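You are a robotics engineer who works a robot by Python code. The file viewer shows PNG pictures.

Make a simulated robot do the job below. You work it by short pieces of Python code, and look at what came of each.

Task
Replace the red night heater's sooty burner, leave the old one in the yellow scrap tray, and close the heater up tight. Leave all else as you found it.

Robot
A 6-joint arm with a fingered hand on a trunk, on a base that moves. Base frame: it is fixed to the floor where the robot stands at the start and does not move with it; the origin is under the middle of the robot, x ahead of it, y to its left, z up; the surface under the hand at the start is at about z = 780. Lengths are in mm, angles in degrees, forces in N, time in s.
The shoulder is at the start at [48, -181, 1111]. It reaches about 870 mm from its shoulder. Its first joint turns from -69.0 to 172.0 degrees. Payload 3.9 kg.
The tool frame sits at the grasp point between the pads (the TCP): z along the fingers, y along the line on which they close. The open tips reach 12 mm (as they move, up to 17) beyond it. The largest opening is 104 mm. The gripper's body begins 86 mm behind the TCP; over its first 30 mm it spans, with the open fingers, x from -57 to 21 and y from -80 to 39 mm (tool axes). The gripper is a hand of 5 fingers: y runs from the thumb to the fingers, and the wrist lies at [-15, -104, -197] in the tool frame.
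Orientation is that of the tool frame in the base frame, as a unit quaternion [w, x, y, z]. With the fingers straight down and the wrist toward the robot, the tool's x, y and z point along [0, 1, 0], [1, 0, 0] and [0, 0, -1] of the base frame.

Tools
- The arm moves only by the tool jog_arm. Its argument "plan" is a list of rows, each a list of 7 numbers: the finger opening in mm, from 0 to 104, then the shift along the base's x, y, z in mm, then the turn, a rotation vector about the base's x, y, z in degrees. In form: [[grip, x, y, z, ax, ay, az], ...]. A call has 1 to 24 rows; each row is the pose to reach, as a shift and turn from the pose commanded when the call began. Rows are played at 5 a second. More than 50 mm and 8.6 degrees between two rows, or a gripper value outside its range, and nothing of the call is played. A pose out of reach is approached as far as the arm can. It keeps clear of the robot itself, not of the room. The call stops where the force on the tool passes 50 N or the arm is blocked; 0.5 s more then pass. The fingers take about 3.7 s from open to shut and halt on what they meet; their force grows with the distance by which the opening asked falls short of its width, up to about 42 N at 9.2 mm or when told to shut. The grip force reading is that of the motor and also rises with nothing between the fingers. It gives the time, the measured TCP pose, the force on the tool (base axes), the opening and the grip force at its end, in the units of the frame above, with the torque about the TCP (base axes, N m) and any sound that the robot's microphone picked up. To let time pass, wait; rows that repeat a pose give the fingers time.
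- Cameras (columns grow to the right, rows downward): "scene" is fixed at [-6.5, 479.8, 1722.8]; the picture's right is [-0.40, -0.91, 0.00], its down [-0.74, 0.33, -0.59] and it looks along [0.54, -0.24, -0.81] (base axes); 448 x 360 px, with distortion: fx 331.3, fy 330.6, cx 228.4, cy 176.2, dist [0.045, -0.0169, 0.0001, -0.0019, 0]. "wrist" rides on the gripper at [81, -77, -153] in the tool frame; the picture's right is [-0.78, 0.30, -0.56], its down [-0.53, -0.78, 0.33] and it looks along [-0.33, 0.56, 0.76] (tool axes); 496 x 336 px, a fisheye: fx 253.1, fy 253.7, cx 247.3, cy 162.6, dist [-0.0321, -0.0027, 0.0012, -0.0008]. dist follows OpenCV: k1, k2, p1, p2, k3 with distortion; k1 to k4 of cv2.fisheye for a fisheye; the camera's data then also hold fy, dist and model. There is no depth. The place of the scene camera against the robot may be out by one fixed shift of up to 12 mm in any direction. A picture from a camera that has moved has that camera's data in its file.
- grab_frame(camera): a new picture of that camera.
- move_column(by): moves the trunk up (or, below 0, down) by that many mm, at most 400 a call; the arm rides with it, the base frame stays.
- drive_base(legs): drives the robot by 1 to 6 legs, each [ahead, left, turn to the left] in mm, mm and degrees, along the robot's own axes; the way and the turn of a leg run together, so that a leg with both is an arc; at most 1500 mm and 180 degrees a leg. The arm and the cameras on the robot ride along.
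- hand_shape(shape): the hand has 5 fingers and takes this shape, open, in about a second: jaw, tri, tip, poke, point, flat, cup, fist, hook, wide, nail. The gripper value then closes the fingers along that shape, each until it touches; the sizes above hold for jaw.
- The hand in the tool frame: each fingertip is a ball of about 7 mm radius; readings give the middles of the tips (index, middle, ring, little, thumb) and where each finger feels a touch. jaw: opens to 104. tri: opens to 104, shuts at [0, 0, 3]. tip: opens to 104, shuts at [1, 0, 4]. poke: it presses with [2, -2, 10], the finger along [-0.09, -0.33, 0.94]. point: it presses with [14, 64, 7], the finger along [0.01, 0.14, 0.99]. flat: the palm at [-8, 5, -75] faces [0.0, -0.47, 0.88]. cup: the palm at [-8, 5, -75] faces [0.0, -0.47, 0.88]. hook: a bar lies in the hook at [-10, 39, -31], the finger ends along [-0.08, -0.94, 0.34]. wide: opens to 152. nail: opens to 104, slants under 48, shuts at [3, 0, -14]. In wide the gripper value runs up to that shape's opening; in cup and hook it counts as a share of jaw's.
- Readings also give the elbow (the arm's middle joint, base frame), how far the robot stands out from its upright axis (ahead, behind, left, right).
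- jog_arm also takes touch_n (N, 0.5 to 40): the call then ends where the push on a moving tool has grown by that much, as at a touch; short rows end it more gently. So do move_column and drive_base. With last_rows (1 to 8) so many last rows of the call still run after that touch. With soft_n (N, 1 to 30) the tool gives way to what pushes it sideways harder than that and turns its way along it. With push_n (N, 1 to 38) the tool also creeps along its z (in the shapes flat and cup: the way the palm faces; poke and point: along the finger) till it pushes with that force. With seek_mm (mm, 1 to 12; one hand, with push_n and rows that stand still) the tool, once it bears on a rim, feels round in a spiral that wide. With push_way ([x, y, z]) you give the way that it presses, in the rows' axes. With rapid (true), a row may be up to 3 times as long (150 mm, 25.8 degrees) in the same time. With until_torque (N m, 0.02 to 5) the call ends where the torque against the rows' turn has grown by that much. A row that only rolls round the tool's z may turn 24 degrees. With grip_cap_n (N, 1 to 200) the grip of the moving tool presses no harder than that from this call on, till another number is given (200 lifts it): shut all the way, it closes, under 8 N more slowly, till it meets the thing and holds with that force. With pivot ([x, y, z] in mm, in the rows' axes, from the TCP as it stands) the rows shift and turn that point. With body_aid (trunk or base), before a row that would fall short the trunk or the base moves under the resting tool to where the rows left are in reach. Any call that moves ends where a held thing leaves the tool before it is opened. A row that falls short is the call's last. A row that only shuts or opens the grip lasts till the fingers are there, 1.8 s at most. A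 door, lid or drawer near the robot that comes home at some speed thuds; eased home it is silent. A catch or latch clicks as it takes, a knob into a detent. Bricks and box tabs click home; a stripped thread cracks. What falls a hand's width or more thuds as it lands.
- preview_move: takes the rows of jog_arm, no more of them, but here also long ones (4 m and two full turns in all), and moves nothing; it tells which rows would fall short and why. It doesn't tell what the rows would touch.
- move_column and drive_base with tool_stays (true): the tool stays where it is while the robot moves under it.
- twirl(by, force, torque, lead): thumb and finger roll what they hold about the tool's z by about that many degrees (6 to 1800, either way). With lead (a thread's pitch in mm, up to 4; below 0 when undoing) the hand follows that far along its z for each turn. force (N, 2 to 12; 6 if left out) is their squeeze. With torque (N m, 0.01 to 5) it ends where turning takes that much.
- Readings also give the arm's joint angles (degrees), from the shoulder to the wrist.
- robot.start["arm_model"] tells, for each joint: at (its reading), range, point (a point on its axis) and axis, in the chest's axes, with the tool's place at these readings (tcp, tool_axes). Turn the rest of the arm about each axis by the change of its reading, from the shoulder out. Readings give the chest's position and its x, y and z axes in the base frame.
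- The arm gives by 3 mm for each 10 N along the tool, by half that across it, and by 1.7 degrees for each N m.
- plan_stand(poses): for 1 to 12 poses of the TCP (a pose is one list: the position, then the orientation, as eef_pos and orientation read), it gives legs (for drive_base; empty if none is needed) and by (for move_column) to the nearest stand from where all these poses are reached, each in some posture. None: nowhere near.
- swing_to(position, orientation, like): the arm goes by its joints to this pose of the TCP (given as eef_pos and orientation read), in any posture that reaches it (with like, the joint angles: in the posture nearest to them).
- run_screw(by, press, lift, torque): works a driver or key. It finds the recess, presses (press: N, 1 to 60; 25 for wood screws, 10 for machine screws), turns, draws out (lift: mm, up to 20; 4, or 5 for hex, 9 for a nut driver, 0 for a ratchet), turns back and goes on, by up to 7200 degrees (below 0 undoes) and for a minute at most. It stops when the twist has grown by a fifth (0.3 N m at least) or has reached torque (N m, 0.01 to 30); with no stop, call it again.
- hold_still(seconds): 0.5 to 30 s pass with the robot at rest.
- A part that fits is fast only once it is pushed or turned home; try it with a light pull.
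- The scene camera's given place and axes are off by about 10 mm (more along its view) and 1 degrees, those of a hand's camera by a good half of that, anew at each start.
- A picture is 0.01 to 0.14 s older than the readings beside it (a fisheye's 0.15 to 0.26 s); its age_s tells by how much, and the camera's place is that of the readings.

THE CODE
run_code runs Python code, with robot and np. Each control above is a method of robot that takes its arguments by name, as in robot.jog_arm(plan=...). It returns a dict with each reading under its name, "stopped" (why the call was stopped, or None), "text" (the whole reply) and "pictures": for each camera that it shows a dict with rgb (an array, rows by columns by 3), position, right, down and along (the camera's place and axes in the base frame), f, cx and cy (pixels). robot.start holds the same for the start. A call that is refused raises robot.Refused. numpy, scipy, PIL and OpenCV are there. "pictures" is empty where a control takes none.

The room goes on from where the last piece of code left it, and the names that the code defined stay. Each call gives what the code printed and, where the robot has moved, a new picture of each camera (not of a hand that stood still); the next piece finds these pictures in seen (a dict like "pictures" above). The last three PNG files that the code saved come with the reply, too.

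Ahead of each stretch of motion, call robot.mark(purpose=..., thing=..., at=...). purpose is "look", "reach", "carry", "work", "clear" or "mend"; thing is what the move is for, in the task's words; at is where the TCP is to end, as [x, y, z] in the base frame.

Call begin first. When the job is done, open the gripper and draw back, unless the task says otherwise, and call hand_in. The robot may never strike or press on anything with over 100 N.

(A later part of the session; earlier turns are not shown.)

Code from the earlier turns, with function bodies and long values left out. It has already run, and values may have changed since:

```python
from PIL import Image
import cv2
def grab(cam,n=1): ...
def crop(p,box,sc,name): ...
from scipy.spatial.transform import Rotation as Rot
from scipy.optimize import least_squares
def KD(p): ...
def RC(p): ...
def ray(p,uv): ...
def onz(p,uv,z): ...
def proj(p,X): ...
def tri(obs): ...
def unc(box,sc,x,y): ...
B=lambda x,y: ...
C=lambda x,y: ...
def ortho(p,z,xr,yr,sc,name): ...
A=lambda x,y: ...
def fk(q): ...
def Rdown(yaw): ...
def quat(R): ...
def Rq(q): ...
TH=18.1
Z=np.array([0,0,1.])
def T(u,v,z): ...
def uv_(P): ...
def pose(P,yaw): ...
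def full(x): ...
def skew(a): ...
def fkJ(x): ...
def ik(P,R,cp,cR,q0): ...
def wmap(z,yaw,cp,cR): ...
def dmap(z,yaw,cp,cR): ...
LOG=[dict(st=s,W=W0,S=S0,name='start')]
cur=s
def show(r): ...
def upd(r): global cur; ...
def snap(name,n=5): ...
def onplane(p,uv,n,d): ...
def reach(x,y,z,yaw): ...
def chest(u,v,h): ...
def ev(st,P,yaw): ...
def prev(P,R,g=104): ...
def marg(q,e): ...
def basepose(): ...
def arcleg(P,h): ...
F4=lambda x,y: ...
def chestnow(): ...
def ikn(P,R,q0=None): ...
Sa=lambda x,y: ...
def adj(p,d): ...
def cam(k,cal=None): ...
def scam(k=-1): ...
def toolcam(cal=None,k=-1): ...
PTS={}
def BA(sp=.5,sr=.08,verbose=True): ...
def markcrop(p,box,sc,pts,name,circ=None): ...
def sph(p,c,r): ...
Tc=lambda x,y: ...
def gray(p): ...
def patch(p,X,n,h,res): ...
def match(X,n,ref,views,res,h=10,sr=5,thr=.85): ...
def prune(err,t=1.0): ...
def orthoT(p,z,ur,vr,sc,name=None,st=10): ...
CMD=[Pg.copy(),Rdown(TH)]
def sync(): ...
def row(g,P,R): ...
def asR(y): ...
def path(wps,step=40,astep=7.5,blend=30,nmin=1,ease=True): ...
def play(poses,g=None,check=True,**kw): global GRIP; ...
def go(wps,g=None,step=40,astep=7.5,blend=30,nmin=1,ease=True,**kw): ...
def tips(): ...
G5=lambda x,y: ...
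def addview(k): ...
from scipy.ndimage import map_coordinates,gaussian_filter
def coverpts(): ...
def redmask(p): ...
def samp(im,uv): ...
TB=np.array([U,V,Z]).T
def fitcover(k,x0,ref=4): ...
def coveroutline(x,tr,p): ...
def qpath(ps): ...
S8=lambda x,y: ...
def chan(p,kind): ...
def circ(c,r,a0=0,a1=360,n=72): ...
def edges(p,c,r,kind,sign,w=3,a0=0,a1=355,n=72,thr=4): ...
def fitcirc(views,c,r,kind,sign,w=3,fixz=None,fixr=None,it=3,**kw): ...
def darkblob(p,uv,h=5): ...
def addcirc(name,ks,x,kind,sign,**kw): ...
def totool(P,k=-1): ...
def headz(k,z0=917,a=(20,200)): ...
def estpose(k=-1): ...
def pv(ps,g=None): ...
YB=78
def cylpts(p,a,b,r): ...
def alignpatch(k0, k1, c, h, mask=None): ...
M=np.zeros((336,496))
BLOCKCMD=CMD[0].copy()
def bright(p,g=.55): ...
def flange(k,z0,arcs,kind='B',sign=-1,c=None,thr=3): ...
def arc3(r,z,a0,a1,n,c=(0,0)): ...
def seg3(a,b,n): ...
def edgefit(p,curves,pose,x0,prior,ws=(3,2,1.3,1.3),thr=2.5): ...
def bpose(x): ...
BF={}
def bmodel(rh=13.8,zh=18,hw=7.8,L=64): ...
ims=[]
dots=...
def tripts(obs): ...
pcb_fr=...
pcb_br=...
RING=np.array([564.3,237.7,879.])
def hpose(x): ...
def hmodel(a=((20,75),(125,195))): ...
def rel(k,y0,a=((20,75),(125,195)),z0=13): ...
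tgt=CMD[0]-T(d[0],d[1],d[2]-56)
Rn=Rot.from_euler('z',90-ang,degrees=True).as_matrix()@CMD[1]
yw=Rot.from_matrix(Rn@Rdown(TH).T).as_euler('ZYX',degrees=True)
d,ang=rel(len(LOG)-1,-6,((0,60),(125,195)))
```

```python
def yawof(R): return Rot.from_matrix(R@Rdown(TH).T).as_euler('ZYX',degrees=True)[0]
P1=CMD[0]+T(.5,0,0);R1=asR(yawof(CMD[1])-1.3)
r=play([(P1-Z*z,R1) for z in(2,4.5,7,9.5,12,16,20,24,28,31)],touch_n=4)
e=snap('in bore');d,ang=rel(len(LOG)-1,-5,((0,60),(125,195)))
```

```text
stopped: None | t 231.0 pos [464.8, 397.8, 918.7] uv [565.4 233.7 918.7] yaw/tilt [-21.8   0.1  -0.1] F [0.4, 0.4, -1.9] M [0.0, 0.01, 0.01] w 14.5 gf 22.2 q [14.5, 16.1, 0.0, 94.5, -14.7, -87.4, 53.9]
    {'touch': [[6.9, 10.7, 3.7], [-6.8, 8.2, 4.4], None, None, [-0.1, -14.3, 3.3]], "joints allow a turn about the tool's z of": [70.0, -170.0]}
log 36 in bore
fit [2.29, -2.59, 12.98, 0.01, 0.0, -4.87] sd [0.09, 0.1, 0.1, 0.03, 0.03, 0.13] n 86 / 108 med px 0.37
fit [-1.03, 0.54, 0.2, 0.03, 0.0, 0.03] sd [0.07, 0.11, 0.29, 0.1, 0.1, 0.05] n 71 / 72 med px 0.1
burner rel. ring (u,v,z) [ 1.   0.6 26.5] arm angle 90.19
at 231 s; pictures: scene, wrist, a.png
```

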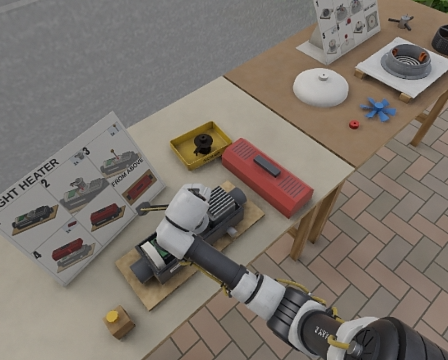

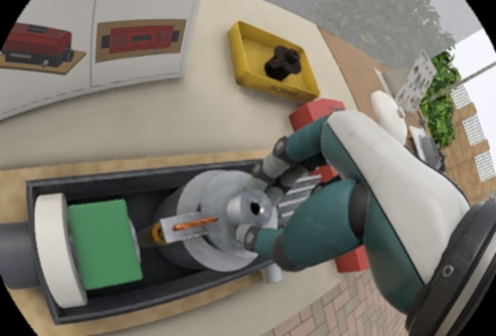

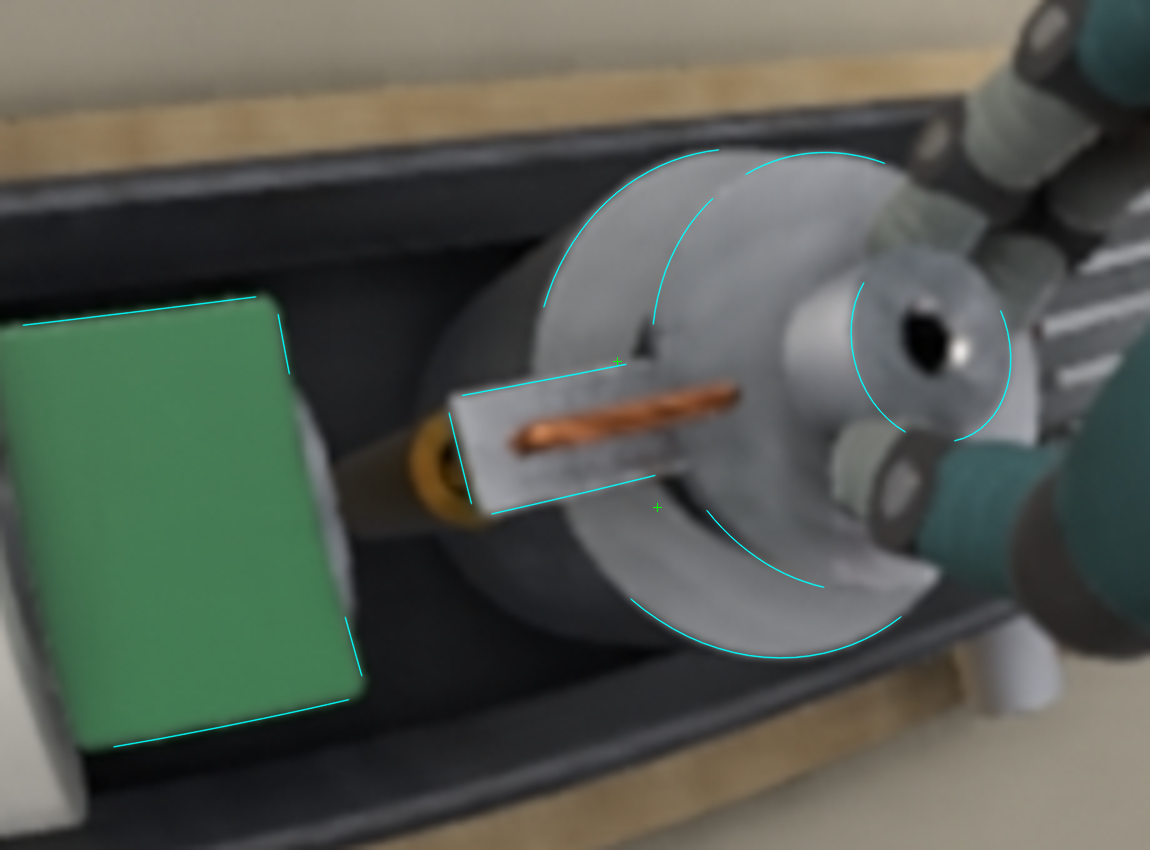

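```python
P1=CMD[0]+T(-.8,0,0);R1=CMD[1].copy()
r=play([(P1-Z*z,R1) for z in(2,4,6,8,10,12,15,18,20,22,23.5,25,26.5,28)],touch_n=6)
e=snap('seated?');d,ang=rel(len(LOG)-1,-5,((0,60),(125,195)))
```

```text
stopped: stopped in row 14: the force on the tool changed by as much as was asked; the commanded pose now lies on the row's line, as far along as the tool got | t 234.5 pos [463.5, 397.7, 895.8] uv [564.1 234.  895.8] yaw/tilt [-21.9   0.1  -0.1] F [1.0, -1.9, 0.2] M [-0.01, -0.03, -0.09] w 14.4 gf 21.9 q [13.2, 15.5, 0.0, 91.8, -15.5, -83.7, 55.3]
    {'touch': [[8.3, 10.1, 3.7], [-6.4, 6.5, 3.3], None, None, [1.0, -14.8, 3.0]], "joints allow a turn about the tool's z of": [110.0, -160.0], 'stopped in row 14': "the force on the tool changed by as much as was asked; the commanded pose now lies on the row's line, as far along as the tool got"}
log 37 seated?
fit [3.02, -2.74, 12.89, 0.0, 0.01, -4.28] sd [0.12, 0.11, 0.16, 0.03, 0.03, 0.14] n 87 / 108 med px 0.4
fit [-1.67, -0.18, 1.29, 0.04, 0.0, -0.04] sd [0.06, 0.1, 0.25, 0.1, 0.1, 0.05] n 71 / 72 med px 0.11
burner rel. ring (u,v,z) [-0.2  0.5  3.5] arm angle 90.68
at 235 s; pictures: scene, wrist, a.png
```

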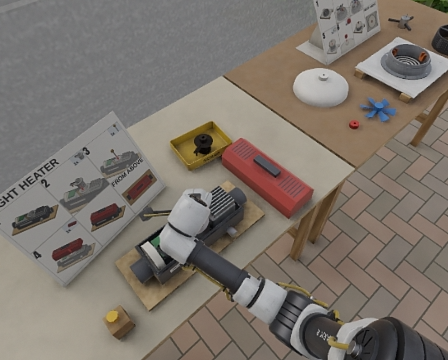

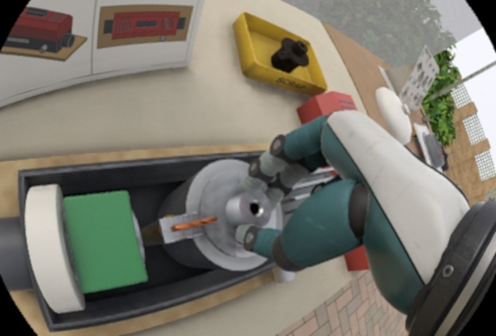

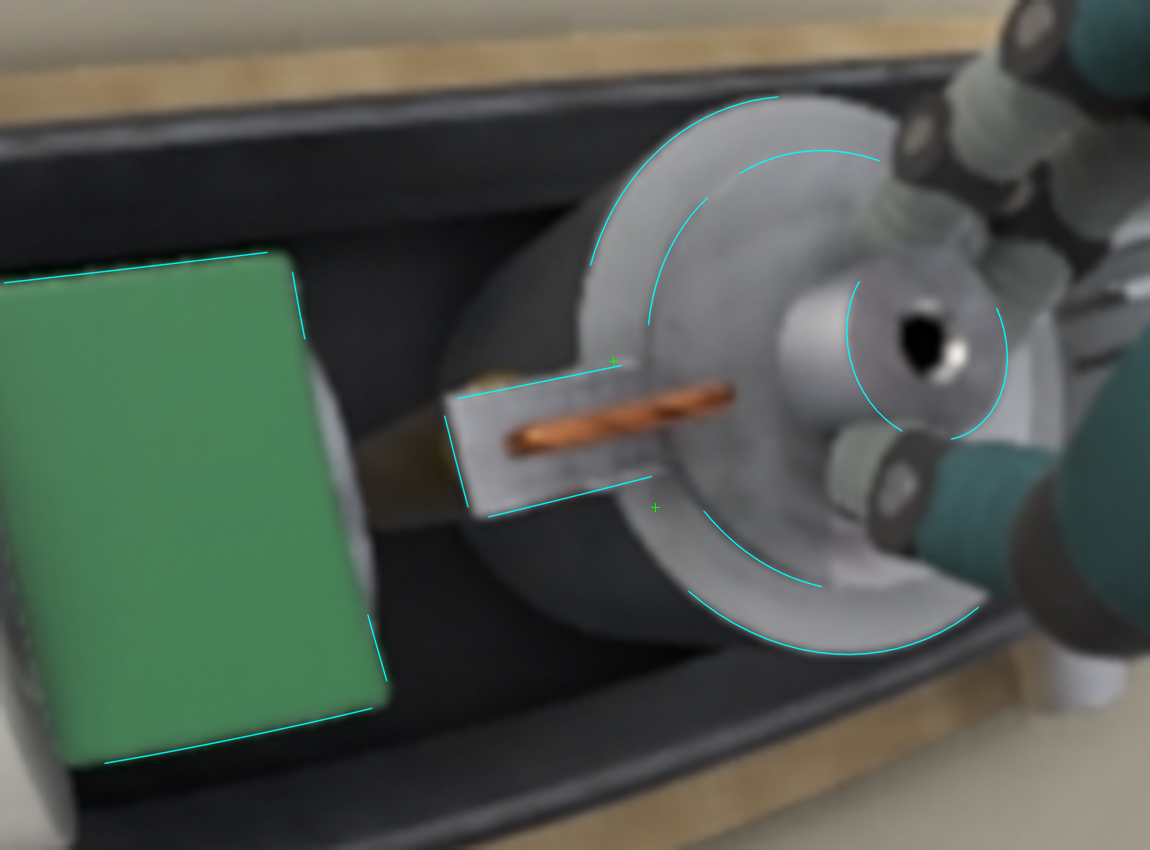

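```python
CMD[0]=np.r_[((P1+estpose()[0])/2)[:2],estpose()[0][2]];CMD[1]=R1
robot.mark(purpose='clear',thing="new burner",at=T(560,260,965).tolist())
r=play([tuple(CMD)],g=42)
e=snap('new released')
y=yawof(CMD[1])
r=go([(CMD[0]+Z*40,y),(T(558,262,968),-20)],step=32,blend=16)
e=snap('left new')
robot.mark(purpose='reach',thing="burner's thumb screw",at=BLOCKCMD.tolist())
r=upd(robot.hand_shape(shape='tip'));GRIP=104
r=go([(T(530,400,975),35),(T(500,520,945),75),(T(496.5,538,918),YB)],g=42,step=42,astep=8,blend=22)
e=snap('over parked screw')
crop(e['W'],(150,150,310,290),7,'a.png');crop(LOG[-2]['W'],(130,150,290,300),7,'b.png')
```

```text
stopped: None | t 236.0 pos [462.5, 398.4, 896.1] uv [563.4 235.  896.1] yaw/tilt [-21.8   0.1  -0.1] F [0.0, -0.2, 0.1] M [0.02, 0.02, 0.02] w 42.3 gf 0.1 q [13.0, 15.4, 0.0, 91.9, -15.4, -83.6, 55.3]
    {'mean force': [0.34, -0.55, 0.34], "joints allow a turn about the tool's z of": [110.0, -160.0]}
log 38 new released
stopped: None | t 237.6 pos [447.2, 422.1, 969.1] uv [556.2 262.3 969.1] yaw/tilt [-1.9 -0.  -0.2] F [-0.4, 0.0, -0.5] M [0.0, 0.05, -0.02] w 42.1 gf 0.1 q [13.4, 19.0, 0.0, 107.0, -3.6, -90.4, 36.8]
    {"joints allow a turn about the tool's z of": [70.0, -130.0]}
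log 39 left new
stopped: None | t 238.5 pos [447.4, 422.1, 968.9] uv [556.4 262.2 968.9] yaw/tilt [-2.1 -0.  -0.2] F [0.1, -0.6, 0.5] M [-0.03, -0.03, 0.0] w 96.8 gf 0.0 q [13.4, 19.1, 0.0, 106.9, -3.5, -90.4, 36.9]
stopped: None | t 242.0 pos [305.7, 664.5, 917.5] uv [497.  536.6 917.5] yaw/tilt [96.  -0.   0.3] F [-0.5, 0.7, -0.1] M [0.01, -0.01, -0.01] w 40.6 gf 0.1 q [22.9, -6.2, 0.0, 95.7, 25.6, -97.4, -51.0]
    {"joints allow a turn about the tool's z of": [10.0, -40.0]}
log 40 over parked screw
at 242 s; pictures: scene, wrist, a.png, b.png
```

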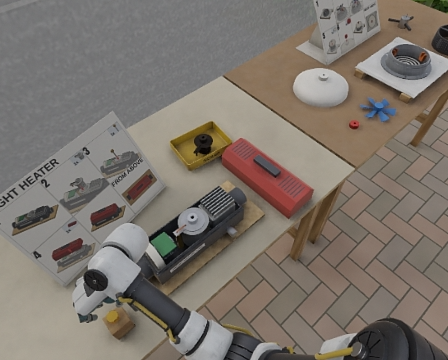

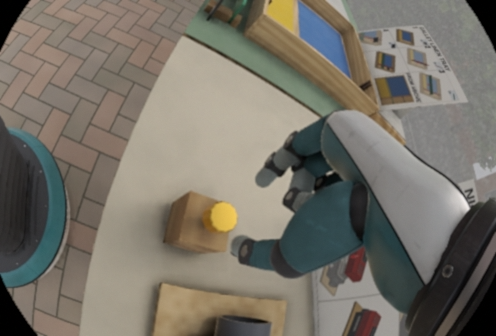

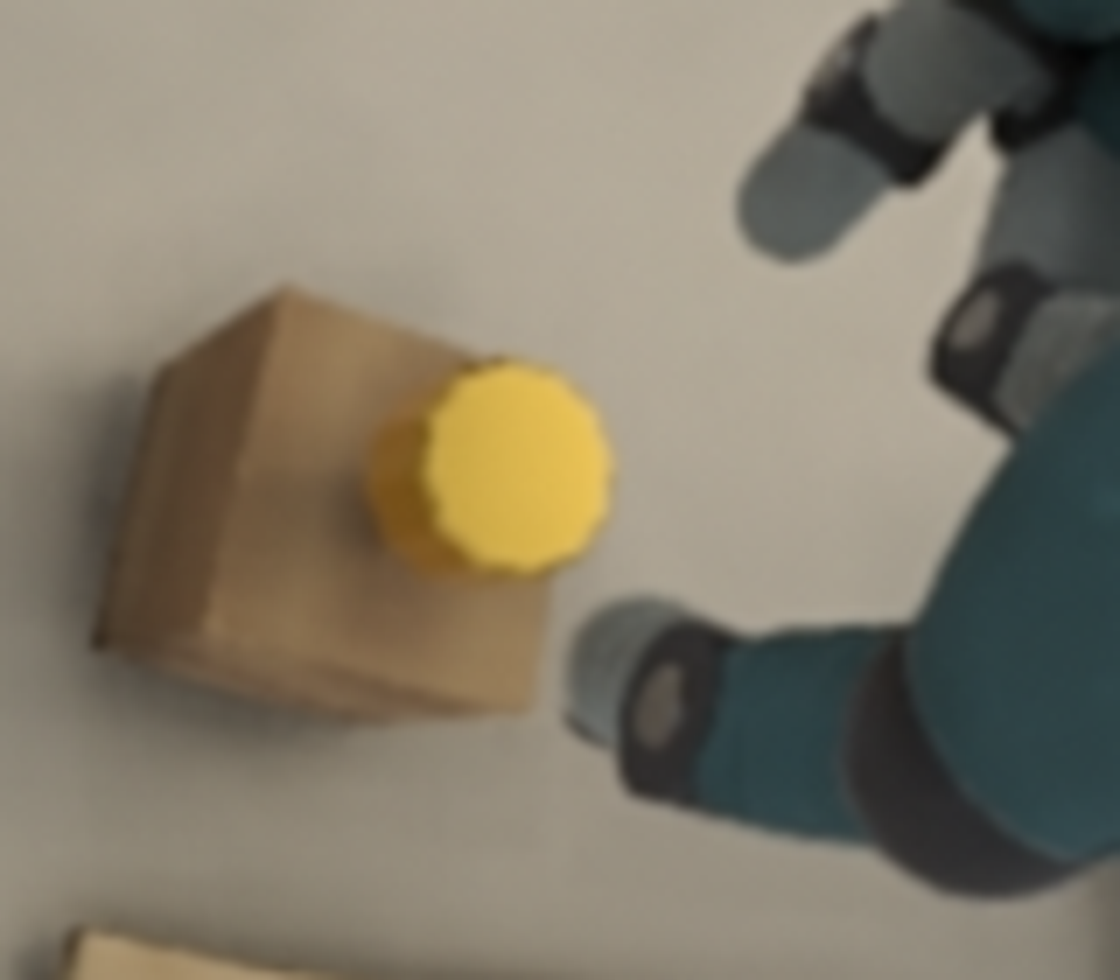

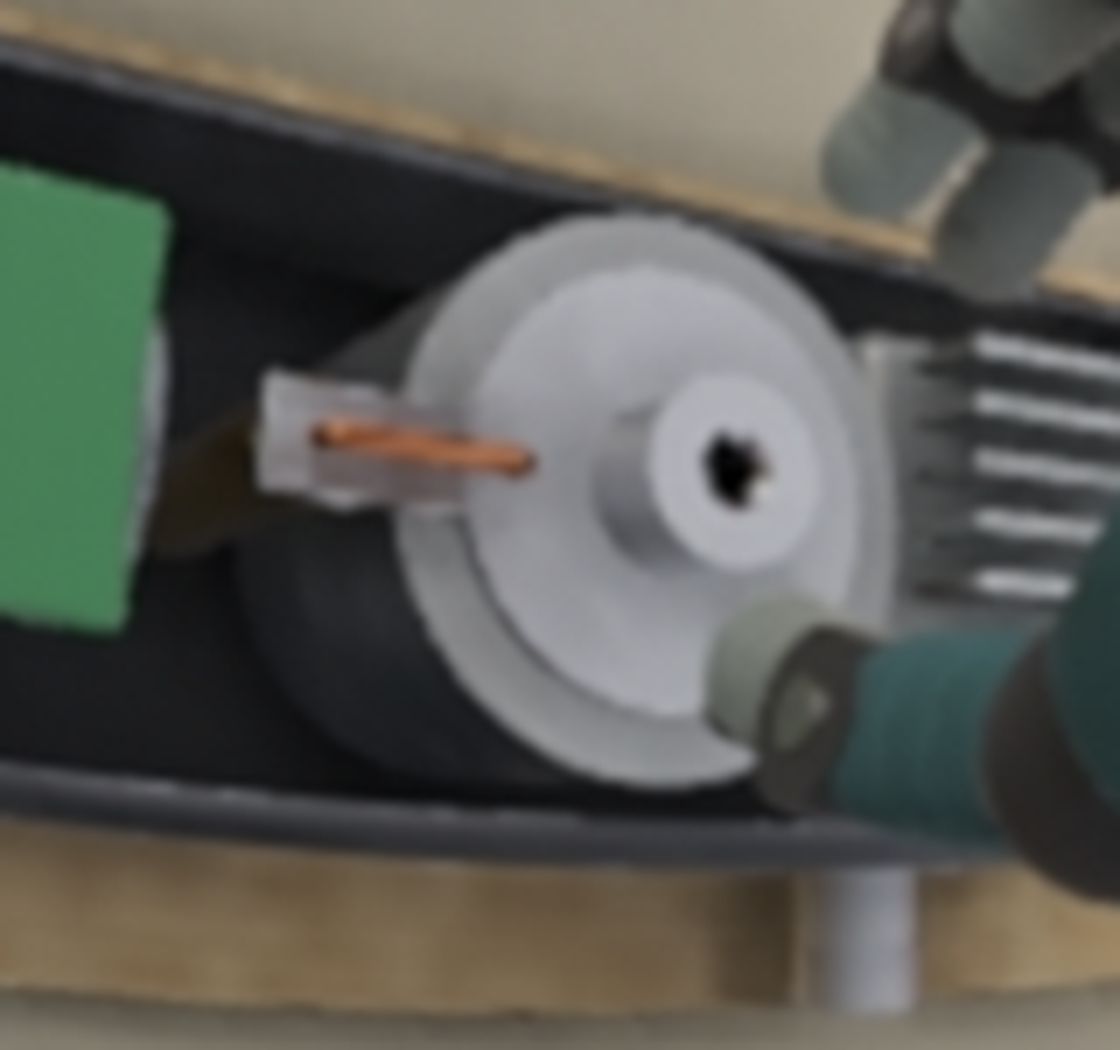

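```python
x=fitcirc([cam(23),cam(24),cam(40),scam(39)],T(496,537.5,886),14,'y',-1,4)
for k in(23,40):
    y=fitcirc([cam(k)],T(*x[:3]),14,'y',-1,3,fixz=x[2]);print(totool(T(*y[:3]),k))
d=alignpatch(21,40,PTS['block'],30,cv2.circle(M.copy(),(222,217),24,1,-1));print(uv_(d),totool(PTS['block']+d,40),totool(PTS['block'],21))
```

```text
circle [497.41, 540.7, 867.44, 13.53] n [47, 72, 72, 47] med 0.29
circle [497.16, 540.52, 867.44, 13.93] n [50] med 0.29
[-0.1  0.4 15.9]
circle [496.85, 540.81, 867.44, 13.44] n [72] med 0.11
[-0.4  2.6 49.8]
[-1.2  0.3  0. ] [ 1.1 -0.3 77.9] [ 0.9 -2.  71.6]
at 242 s; pictures: none, as the robot has not moved
```

```python
P1=CMD[0]+CMD[1]@np.array([-.4,2.9,0])
robot.mark(purpose='reach',thing="burner's thumb screw",at=(P1-Z*53.5).tolist())
r=go([(P1-Z*15,YB),(P1-Z*53.5,YB)],step=16,blend=6,g=37)
e=snap('at parked screw');k=len(LOG)-1
y=fitcirc([cam(k)],T(*x[:3]),14,'y',-1,3,fixz=x[2]);hh=totool(T(*y[:3]),k);print(hh)
if np.hypot(hh[0],hh[1])<2.2:
    r=play([tuple(CMD)]*2,g=0,grip_cap_n=10);e=snap('screw pinched');print(cur['fingertips'])
crop(e['W'],(150,170,290,280),8,'a.png')
```

```text
stopped: None | t 243.4 pos [303.3, 670.6, 863.4] uv [496.6 543.2 863.4] yaw/tilt [95.8  0.1  0.3] F [-0.5, -0.5, 0.6] M [0.0, 0.0, 0.01] w 37.4 gf 0.0 q [21.2, -6.1, 0.0, 87.9, 25.4, -88.8, -55.2]
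    {"joints allow a turn about the tool's z of": [10.0, -80.0]}
log 41 at parked screw
circle [499.09, 540.74, 867.44, 14.09] n [48] med 0.25
[-0.8 -2.5 -3.3]
at 243 s; pictures: scene, wrist, a.png
```

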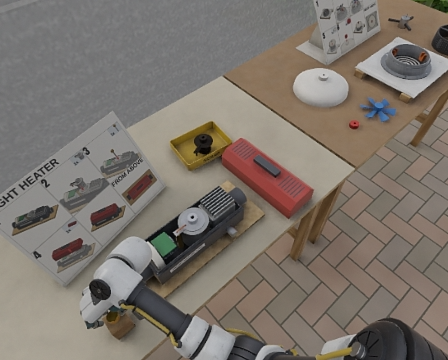

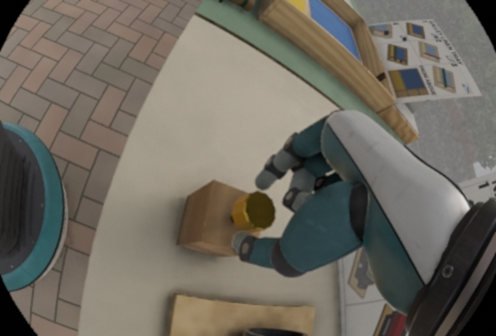

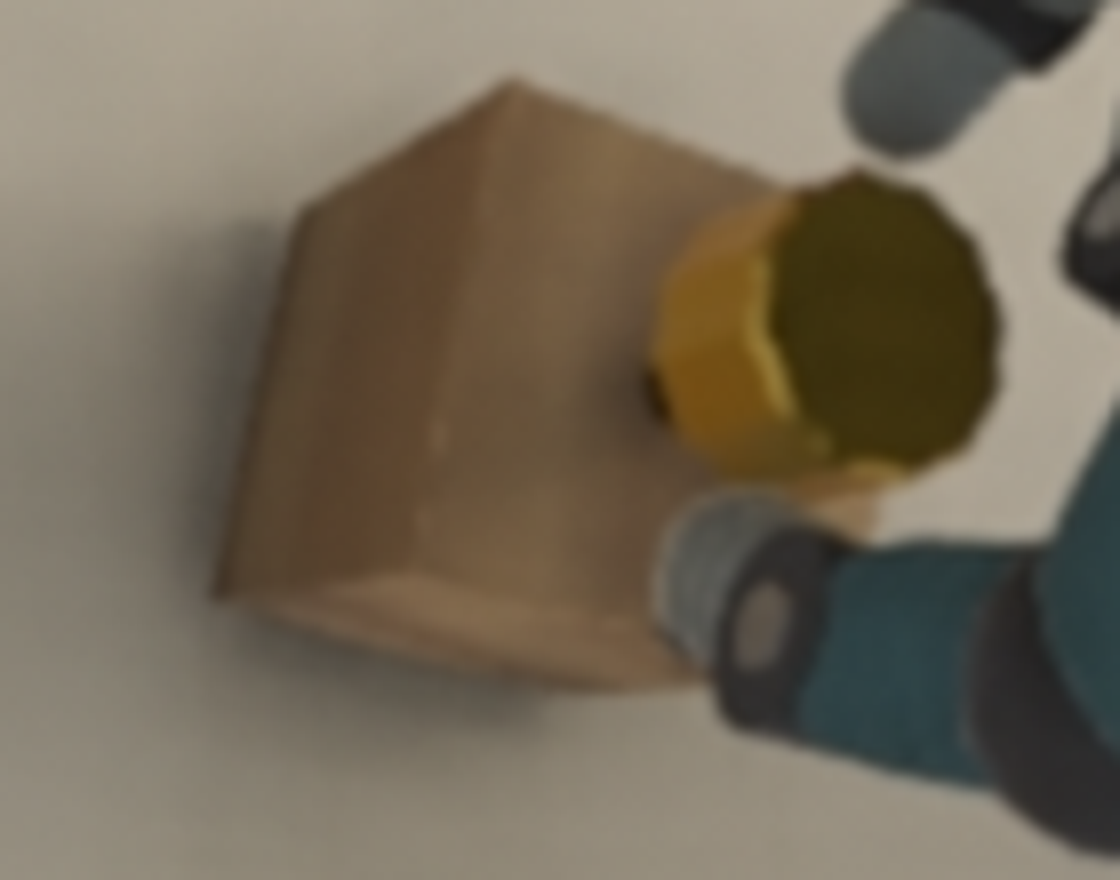

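```python
P1=CMD[0]+CMD[1]@np.array([-.8,-2.0,0])
r=play([(P1,CMD[1])]*2,g=0,grip_cap_n=10);e=snap('screw pinched');print(cur['fingertips'])
crop(e['W'],(150,170,290,280),8,'a.png')
if r['grasp_force']>5 and 17<r['gripper_width']<26:
    robot.mark(purpose='carry',thing="burner's thumb screw",at=T(564,238,920).tolist())
    r=play([(P1+Z*z,CMD[1]) for z in(2,6,12,20,30,42,55,68,78,84)])
    e=snap('screw drawn');crop(e['W'],(150,170,290,280),8,'b.png');crop(e['S'],(70,260,150,350),10,'c.png')
```

```text
stopped: None | t 244.3 pos [306.2, 666.9, 862.9] uv [498.2 538.8 862.9] yaw/tilt [95.8  0.1  0.3] F [-0.9, 0.4, 2.1] M [-0.01, 0.04, 0.0] w 24.4 gf 1.8 q [21.1, -5.7, 0.0, 88.2, 25.8, -89.0, -55.1]
    {'touch': [[0.1, 13.7, 4.1], None, None, None, [0.3, -13.9, 2.8]], "joints allow a turn about the tool's z of": [10.0, -80.0]}
log 42 screw pinched
[[-0.1, 19.1, 3.3], [-9.3, -3.7, -47.0], [-25.6, -7.5, -54.6], [-36.3, -7.5, -61.4], [0.2, -21.5, 3.4]]
at 244 s; pictures: scene, wrist, a.png
```

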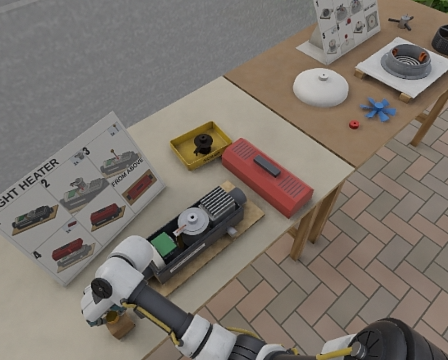

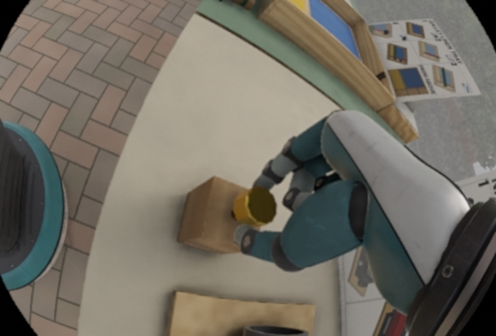

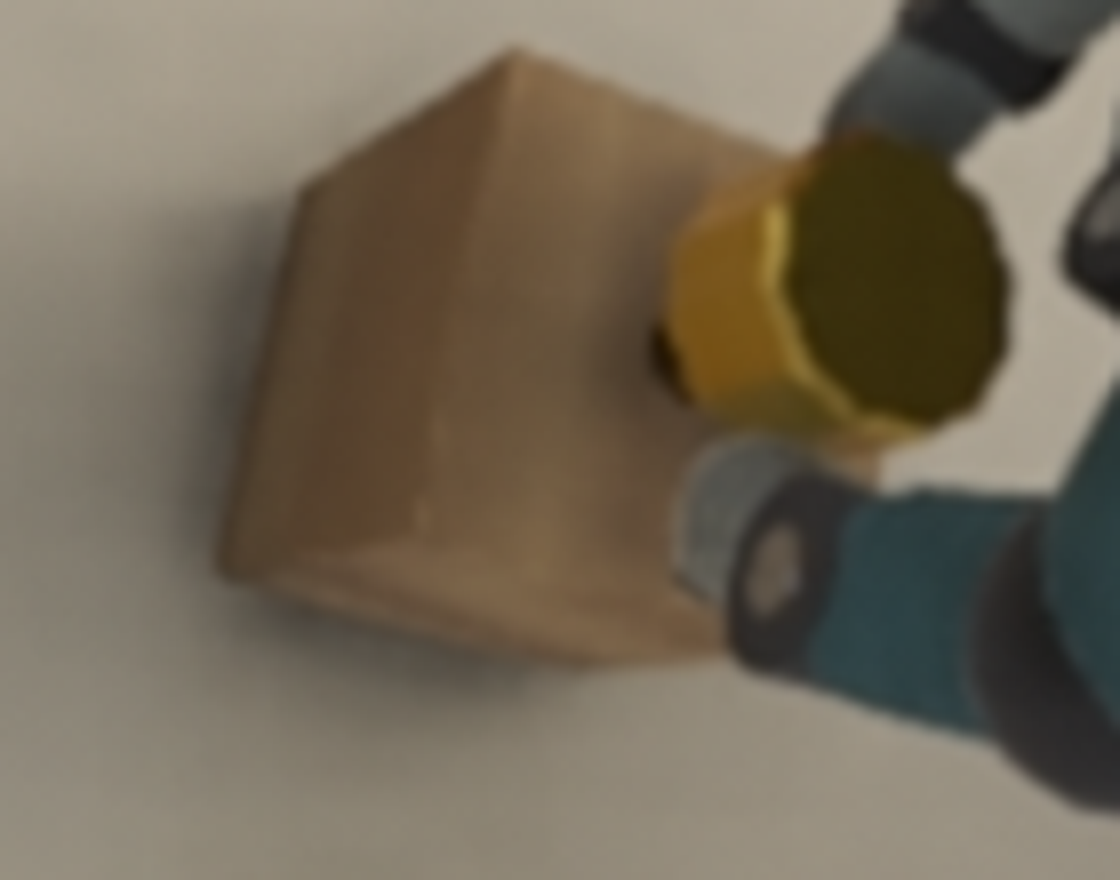

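```python
print([onz(toolcam(),unc((150,170),8,898,275),z) for z in(-2,-4,-7)])
r=play([tuple(CMD)],g=0);print(cur['fingertips'])
if r['grasp_force']>5 and 17<r['gripper_width']<26:
    e=snap('screw pinched');crop(e['W'],(150,170,290,280),8,'a.png')
    robot.mark(purpose='carry',thing="burner's thumb screw",at=T(564,238,920).tolist())
    r=play([(P1+Z*z,CMD[1]) for z in(2,6,12,20,30,42,55,68,78,84)])
    e=snap('screw drawn');crop(e['W'],(150,170,290,280),8,'b.png');crop(e['S'],(70,260,150,350),10,'c.png')
```

```text
[array([-2.6,  4.5, -2. ]), array([-1.4,  3.4, -4. ]), array([ 0.4,  1.7, -7. ])]
stopped: None | t 245.0 pos [306.4, 666.9, 862.6] uv [498.4 538.7 862.6] yaw/tilt [95.8  0.1  0.3] F [1.1, -2.0, 0.8] M [0.02, 0.0, 0.0] w 21.7 gf 10.5 q [21.1, -5.7, 0.0, 88.1, 25.8, -88.9, -55.2]
    {'mean force': [0.23, -0.37, 0.22], 'touch': [[-0.3, 13.8, 4.1], None, None, None, [0.3, -14.1, 3.6]], "joints allow a turn about the tool's z of": [10.0, -80.0]}
[[0.2, 16.6, 4.2], [-9.8, -4.2, -51.3], [-25.4, -6.7, -60.5], [-36.0, -7.5, -65.8], [0.0, -18.8, 3.2]]
log 43 screw pinched
stopped: None | t 247.4 pos [306.9, 668.6, 948.7] uv [499.4 540.2 948.7] yaw/tilt [95.8  0.1  0.2] F [-0.7, 0.6, -1.3] M [0.0, -0.01, -0.02] w 20.9 gf 10.1 q [25.1, -6.7, 0.0, 98.3, 25.4, -101.5, -48.7]
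    {'touch': [[-0.2, 11.9, 3.8], None, None, None, [-0.6, -13.7, 3.6]], "joints allow a turn about the tool's z of": [10.0, -30.0]}
log 44 screw drawn
at 247 s; pictures: scene, wrist, a.png, b.png, c.png
```

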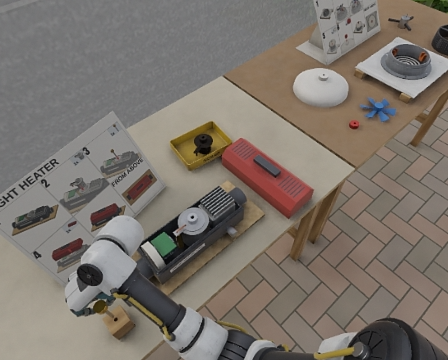

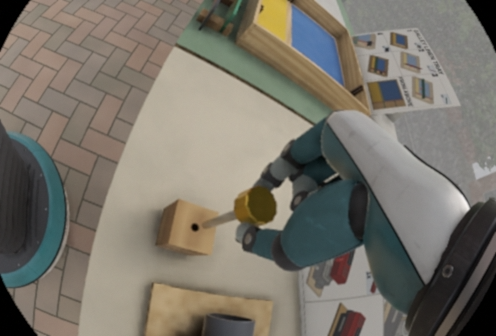

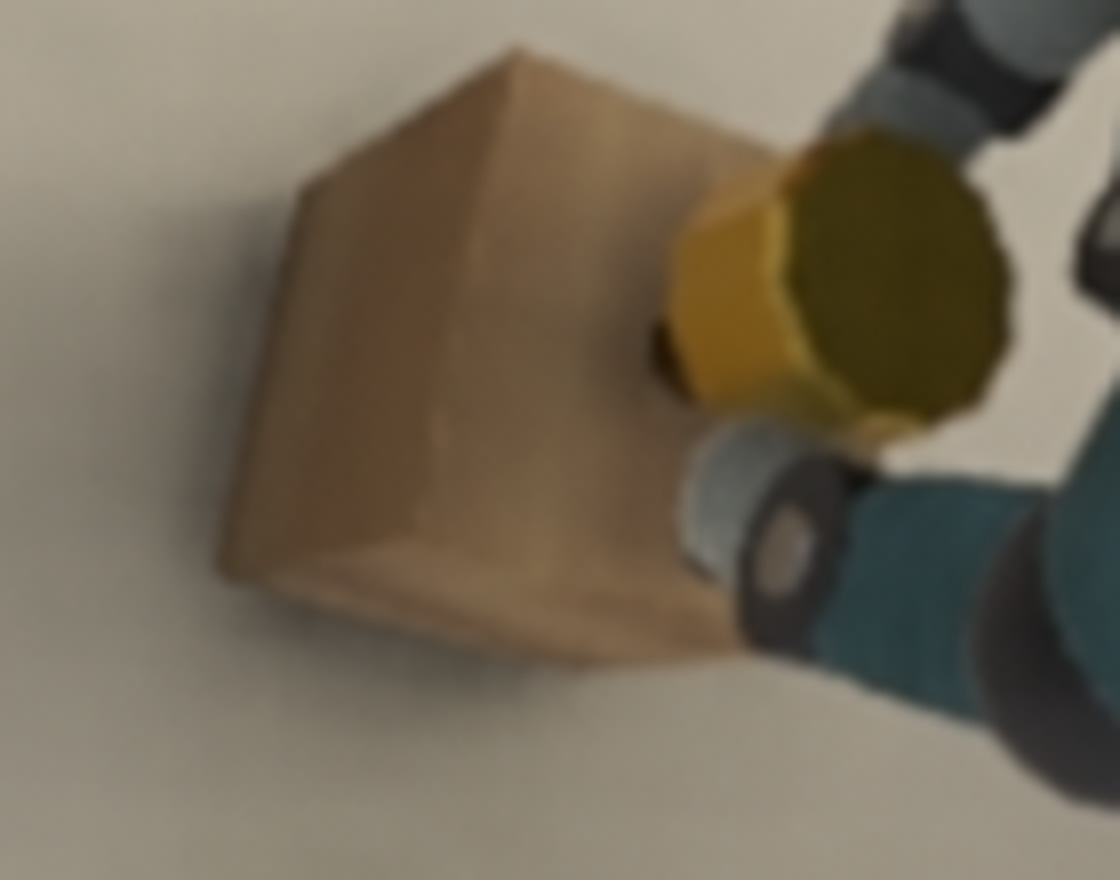

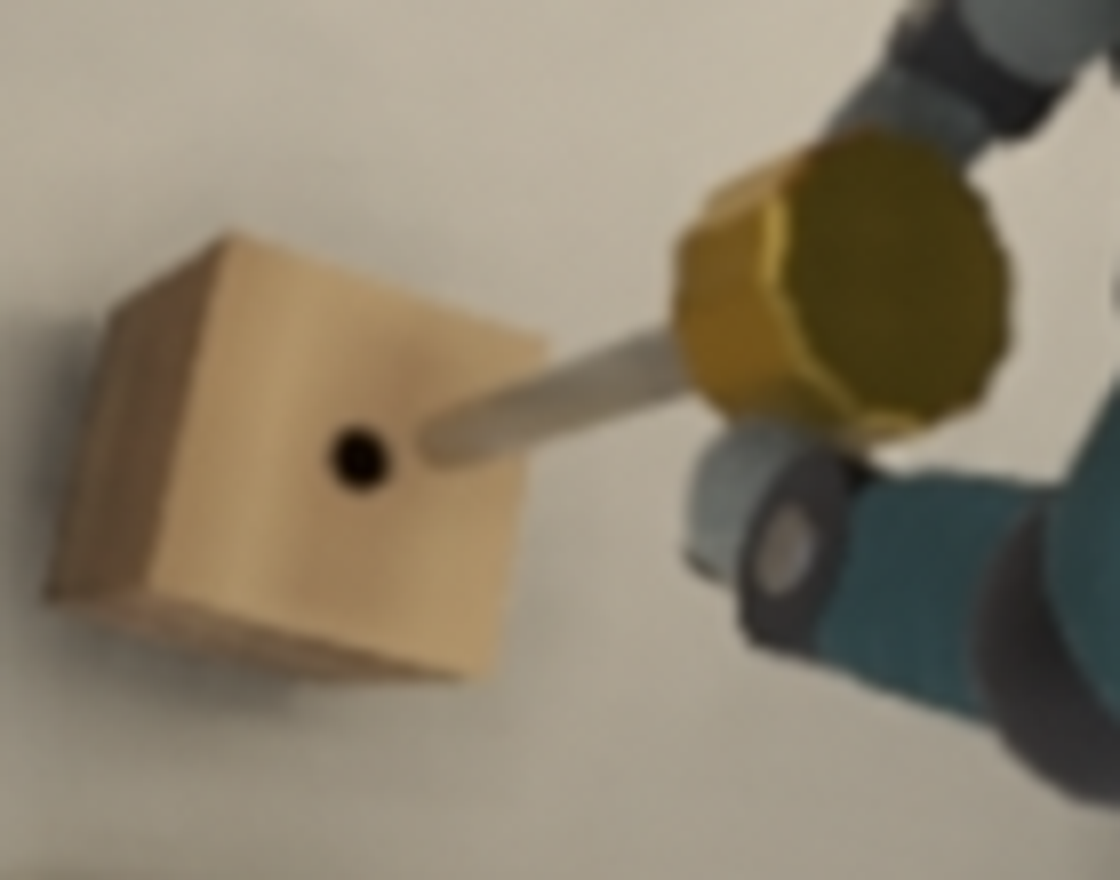

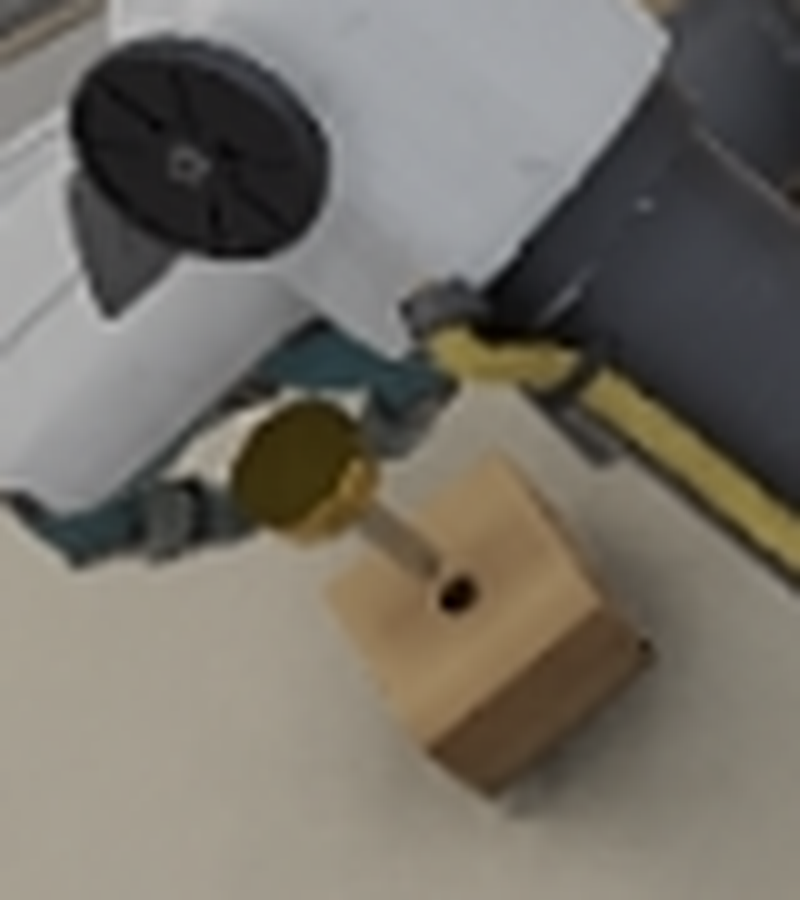

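```python
tc=toolcam()
def spose(x): return Rot.from_rotvec([x[3],x[4],0],degrees=True).as_matrix(),x[:3]
def smodel(L=87.5,rs=3.6):
    n=np.array([.69,.72,0])*rs
    return [arc3(14,0.5,55,215,24),arc3(14,15.5,-60,35,12),seg3(n+[0,0,42],n+[0,0,80],14),seg3(-n+[0,0,42],-n+[0,0,80],14),arc3(rs,L,-110,20,8)]
for k,x0 in[(19,[-.6,-1.7,-2.5,0,0,0]),(44,[.4,1.5,-7,2.5,0,0])]:
    p=toolcam(k=k);xs,c_=edgefit(p,smodel(),spose,x0,[.5,2,2,2,2,.01],ws=(2,1.5,1.2,1.2),thr=1.5);R,t=spose(xs);print('tip',t+R@[0,0,87.5])
    markcrop(p,(180,175,290,245),9,[],'a.png' if k==19 else 'b.png',c_)
```

```text
fit [-3.21, 0.64, 1.28, 1.33, 2.29, 0.0] sd [0.36, 0.38, 0.6, 0.2, 0.19, 0.01] n 71 / 72 med px 0.18
tip [ 0.3 -1.4 88.7]
fit [-0.32, 2.15, -6.24, 3.35, 1.24, 0.0] sd [0.32, 0.36, 0.53, 0.19, 0.16, 0.01] n 72 / 72 med px 0.2
tip [ 1.6 -3.  81.1]
at 247 s; pictures: a.png, b.png
```

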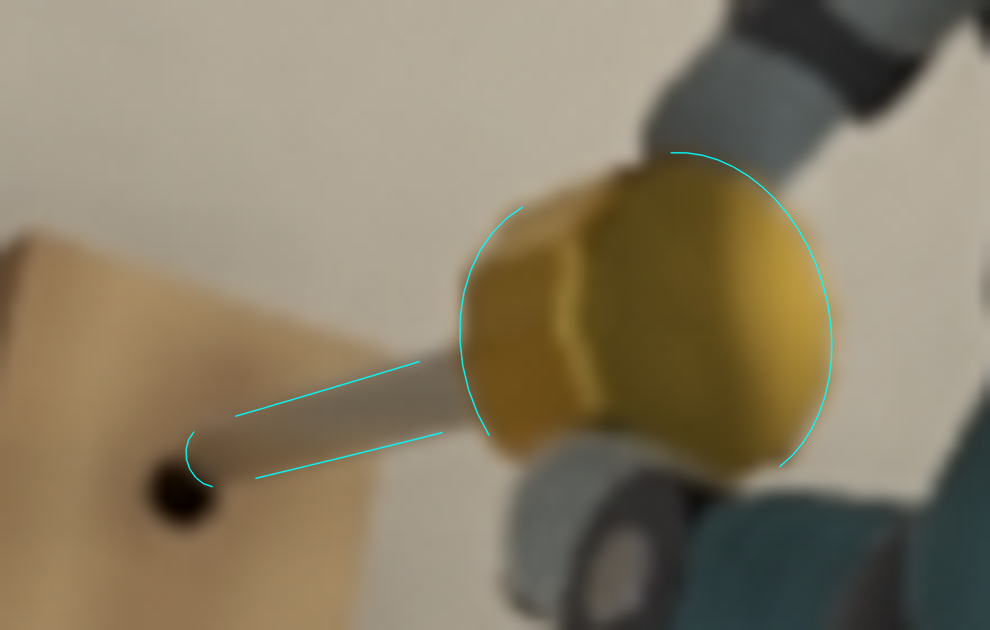

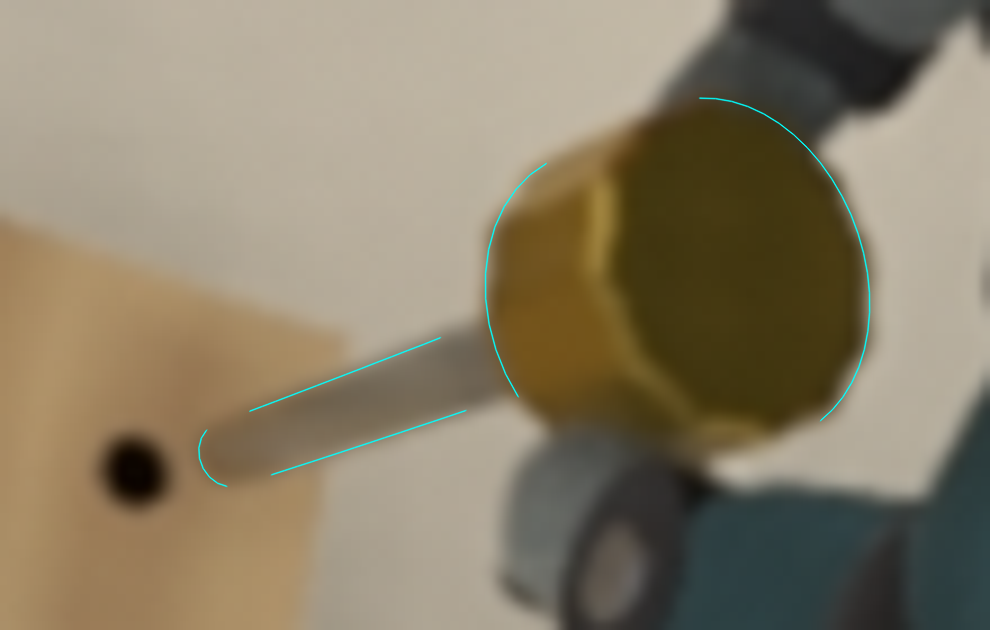

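```python
RS=Rot.from_rotvec([3.0,.8,0],degrees=True).as_matrix();TIPT=np.array([1.3,-2.7,81.5])
RH=lambda y:asR(y)@RS.T
HUB=T(564.2,238.0,900)
Pt=HUB+Z*8-RH(62)@TIPT
r=go([(T(508,490,990),RH(74)),(T(552,300,1005),RH(64)),(Pt+Z*10,RH(62)),(Pt,RH(62))],step=36,blend=20)
e=snap('screw over hub')
crop(e['W'],(160,180,280,270),9,'a.png');crop(e['S'],(165,175,225,245),14,'b.png')
```

```text
stopped: None | t 250.1 pos [463.5, 400.7, 987.1] uv [565.1 236.9 987.1] yaw/tilt [79.8 -3.1 -0.9] F [0.2, 0.4, -2.3] M [0.0, 0.02, 0.01] w 20.9 gf 9.9 q [15.3, 51.0, 0.0, 95.5, 76.7, -76.5, -39.2]
    {'touch': [[0.7, 12.9, 4.1], None, None, None, [-0.4, -13.9, 3.1]], "joints allow a turn about the tool's z of": [150.0, -40.0]}
log 45 screw over hub
at 250 s; pictures: scene, wrist, a.png, b.png
```

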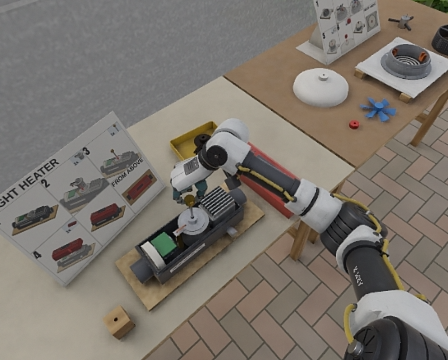

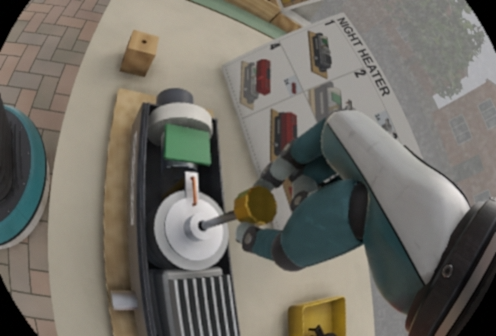

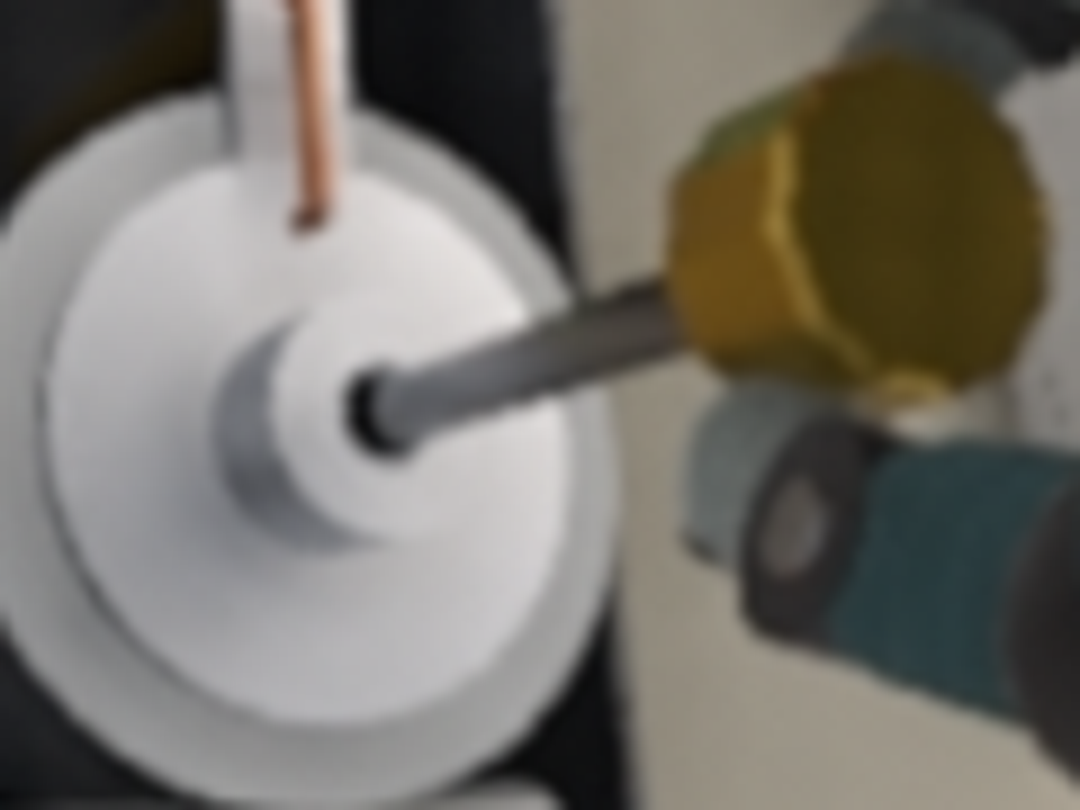

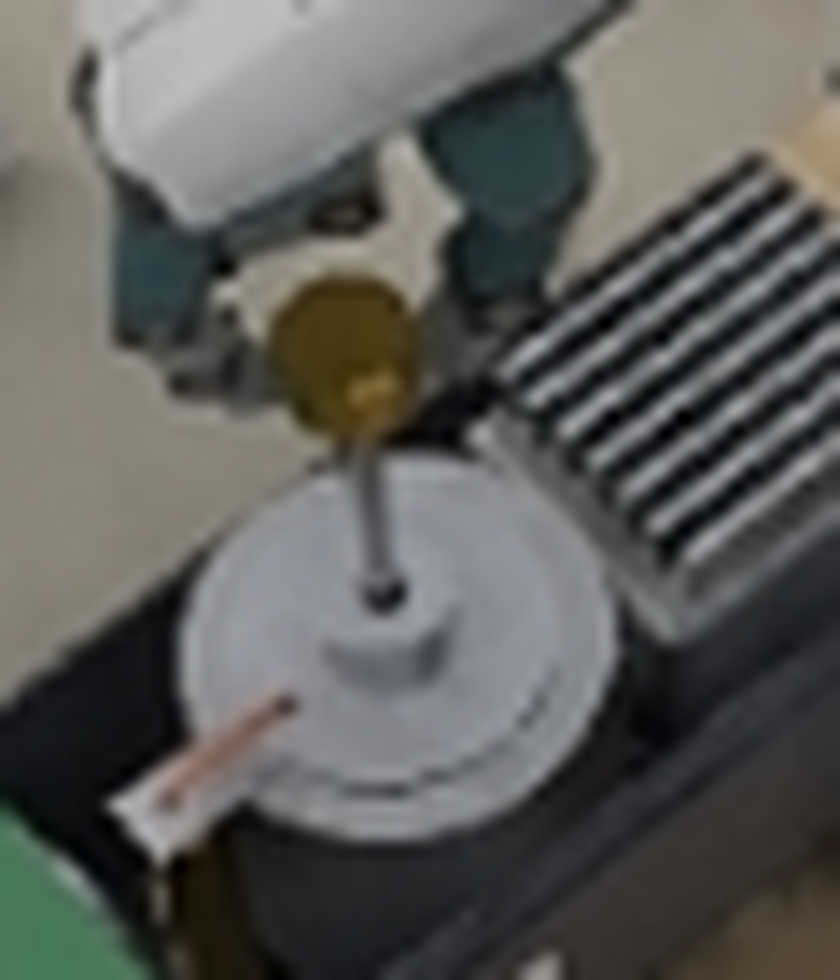

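```python
P1=CMD[0].copy();R1=CMD[1].copy()
r=play([(P1-Z*z,R1) for z in(2,4,6,8,10,13,17,22,27,32,37,42,47,52,57,61,64,67,69,71,73,75,77,78.5)],touch_n=5)
e=snap('screw in hub')
crop(e['W'],(160,160,290,280),8,'a.png');crop(e['S'],(165,175,225,245),14,'b.png')
```

```text
stopped: None | t 255.3 pos [462.2, 401.1, 909.3] uv [563.9 237.7 909.3] yaw/tilt [79.8 -3.  -1.1] F [2.3, 0.0, -0.8] M [-0.05, -0.03, -0.02] w 21.7 gf 10.3 q [13.8, 43.5, 0.0, 87.5, 71.3, -73.2, -48.0]
    {'touch': [[0.0, 12.9, 4.3], None, None, None, [0.5, -12.5, 3.2]], "joints allow a turn about the tool's z of": [170.0, -80.0]}
log 46 screw in hub
at 255 s; pictures: scene, wrist, a.png, b.png
```

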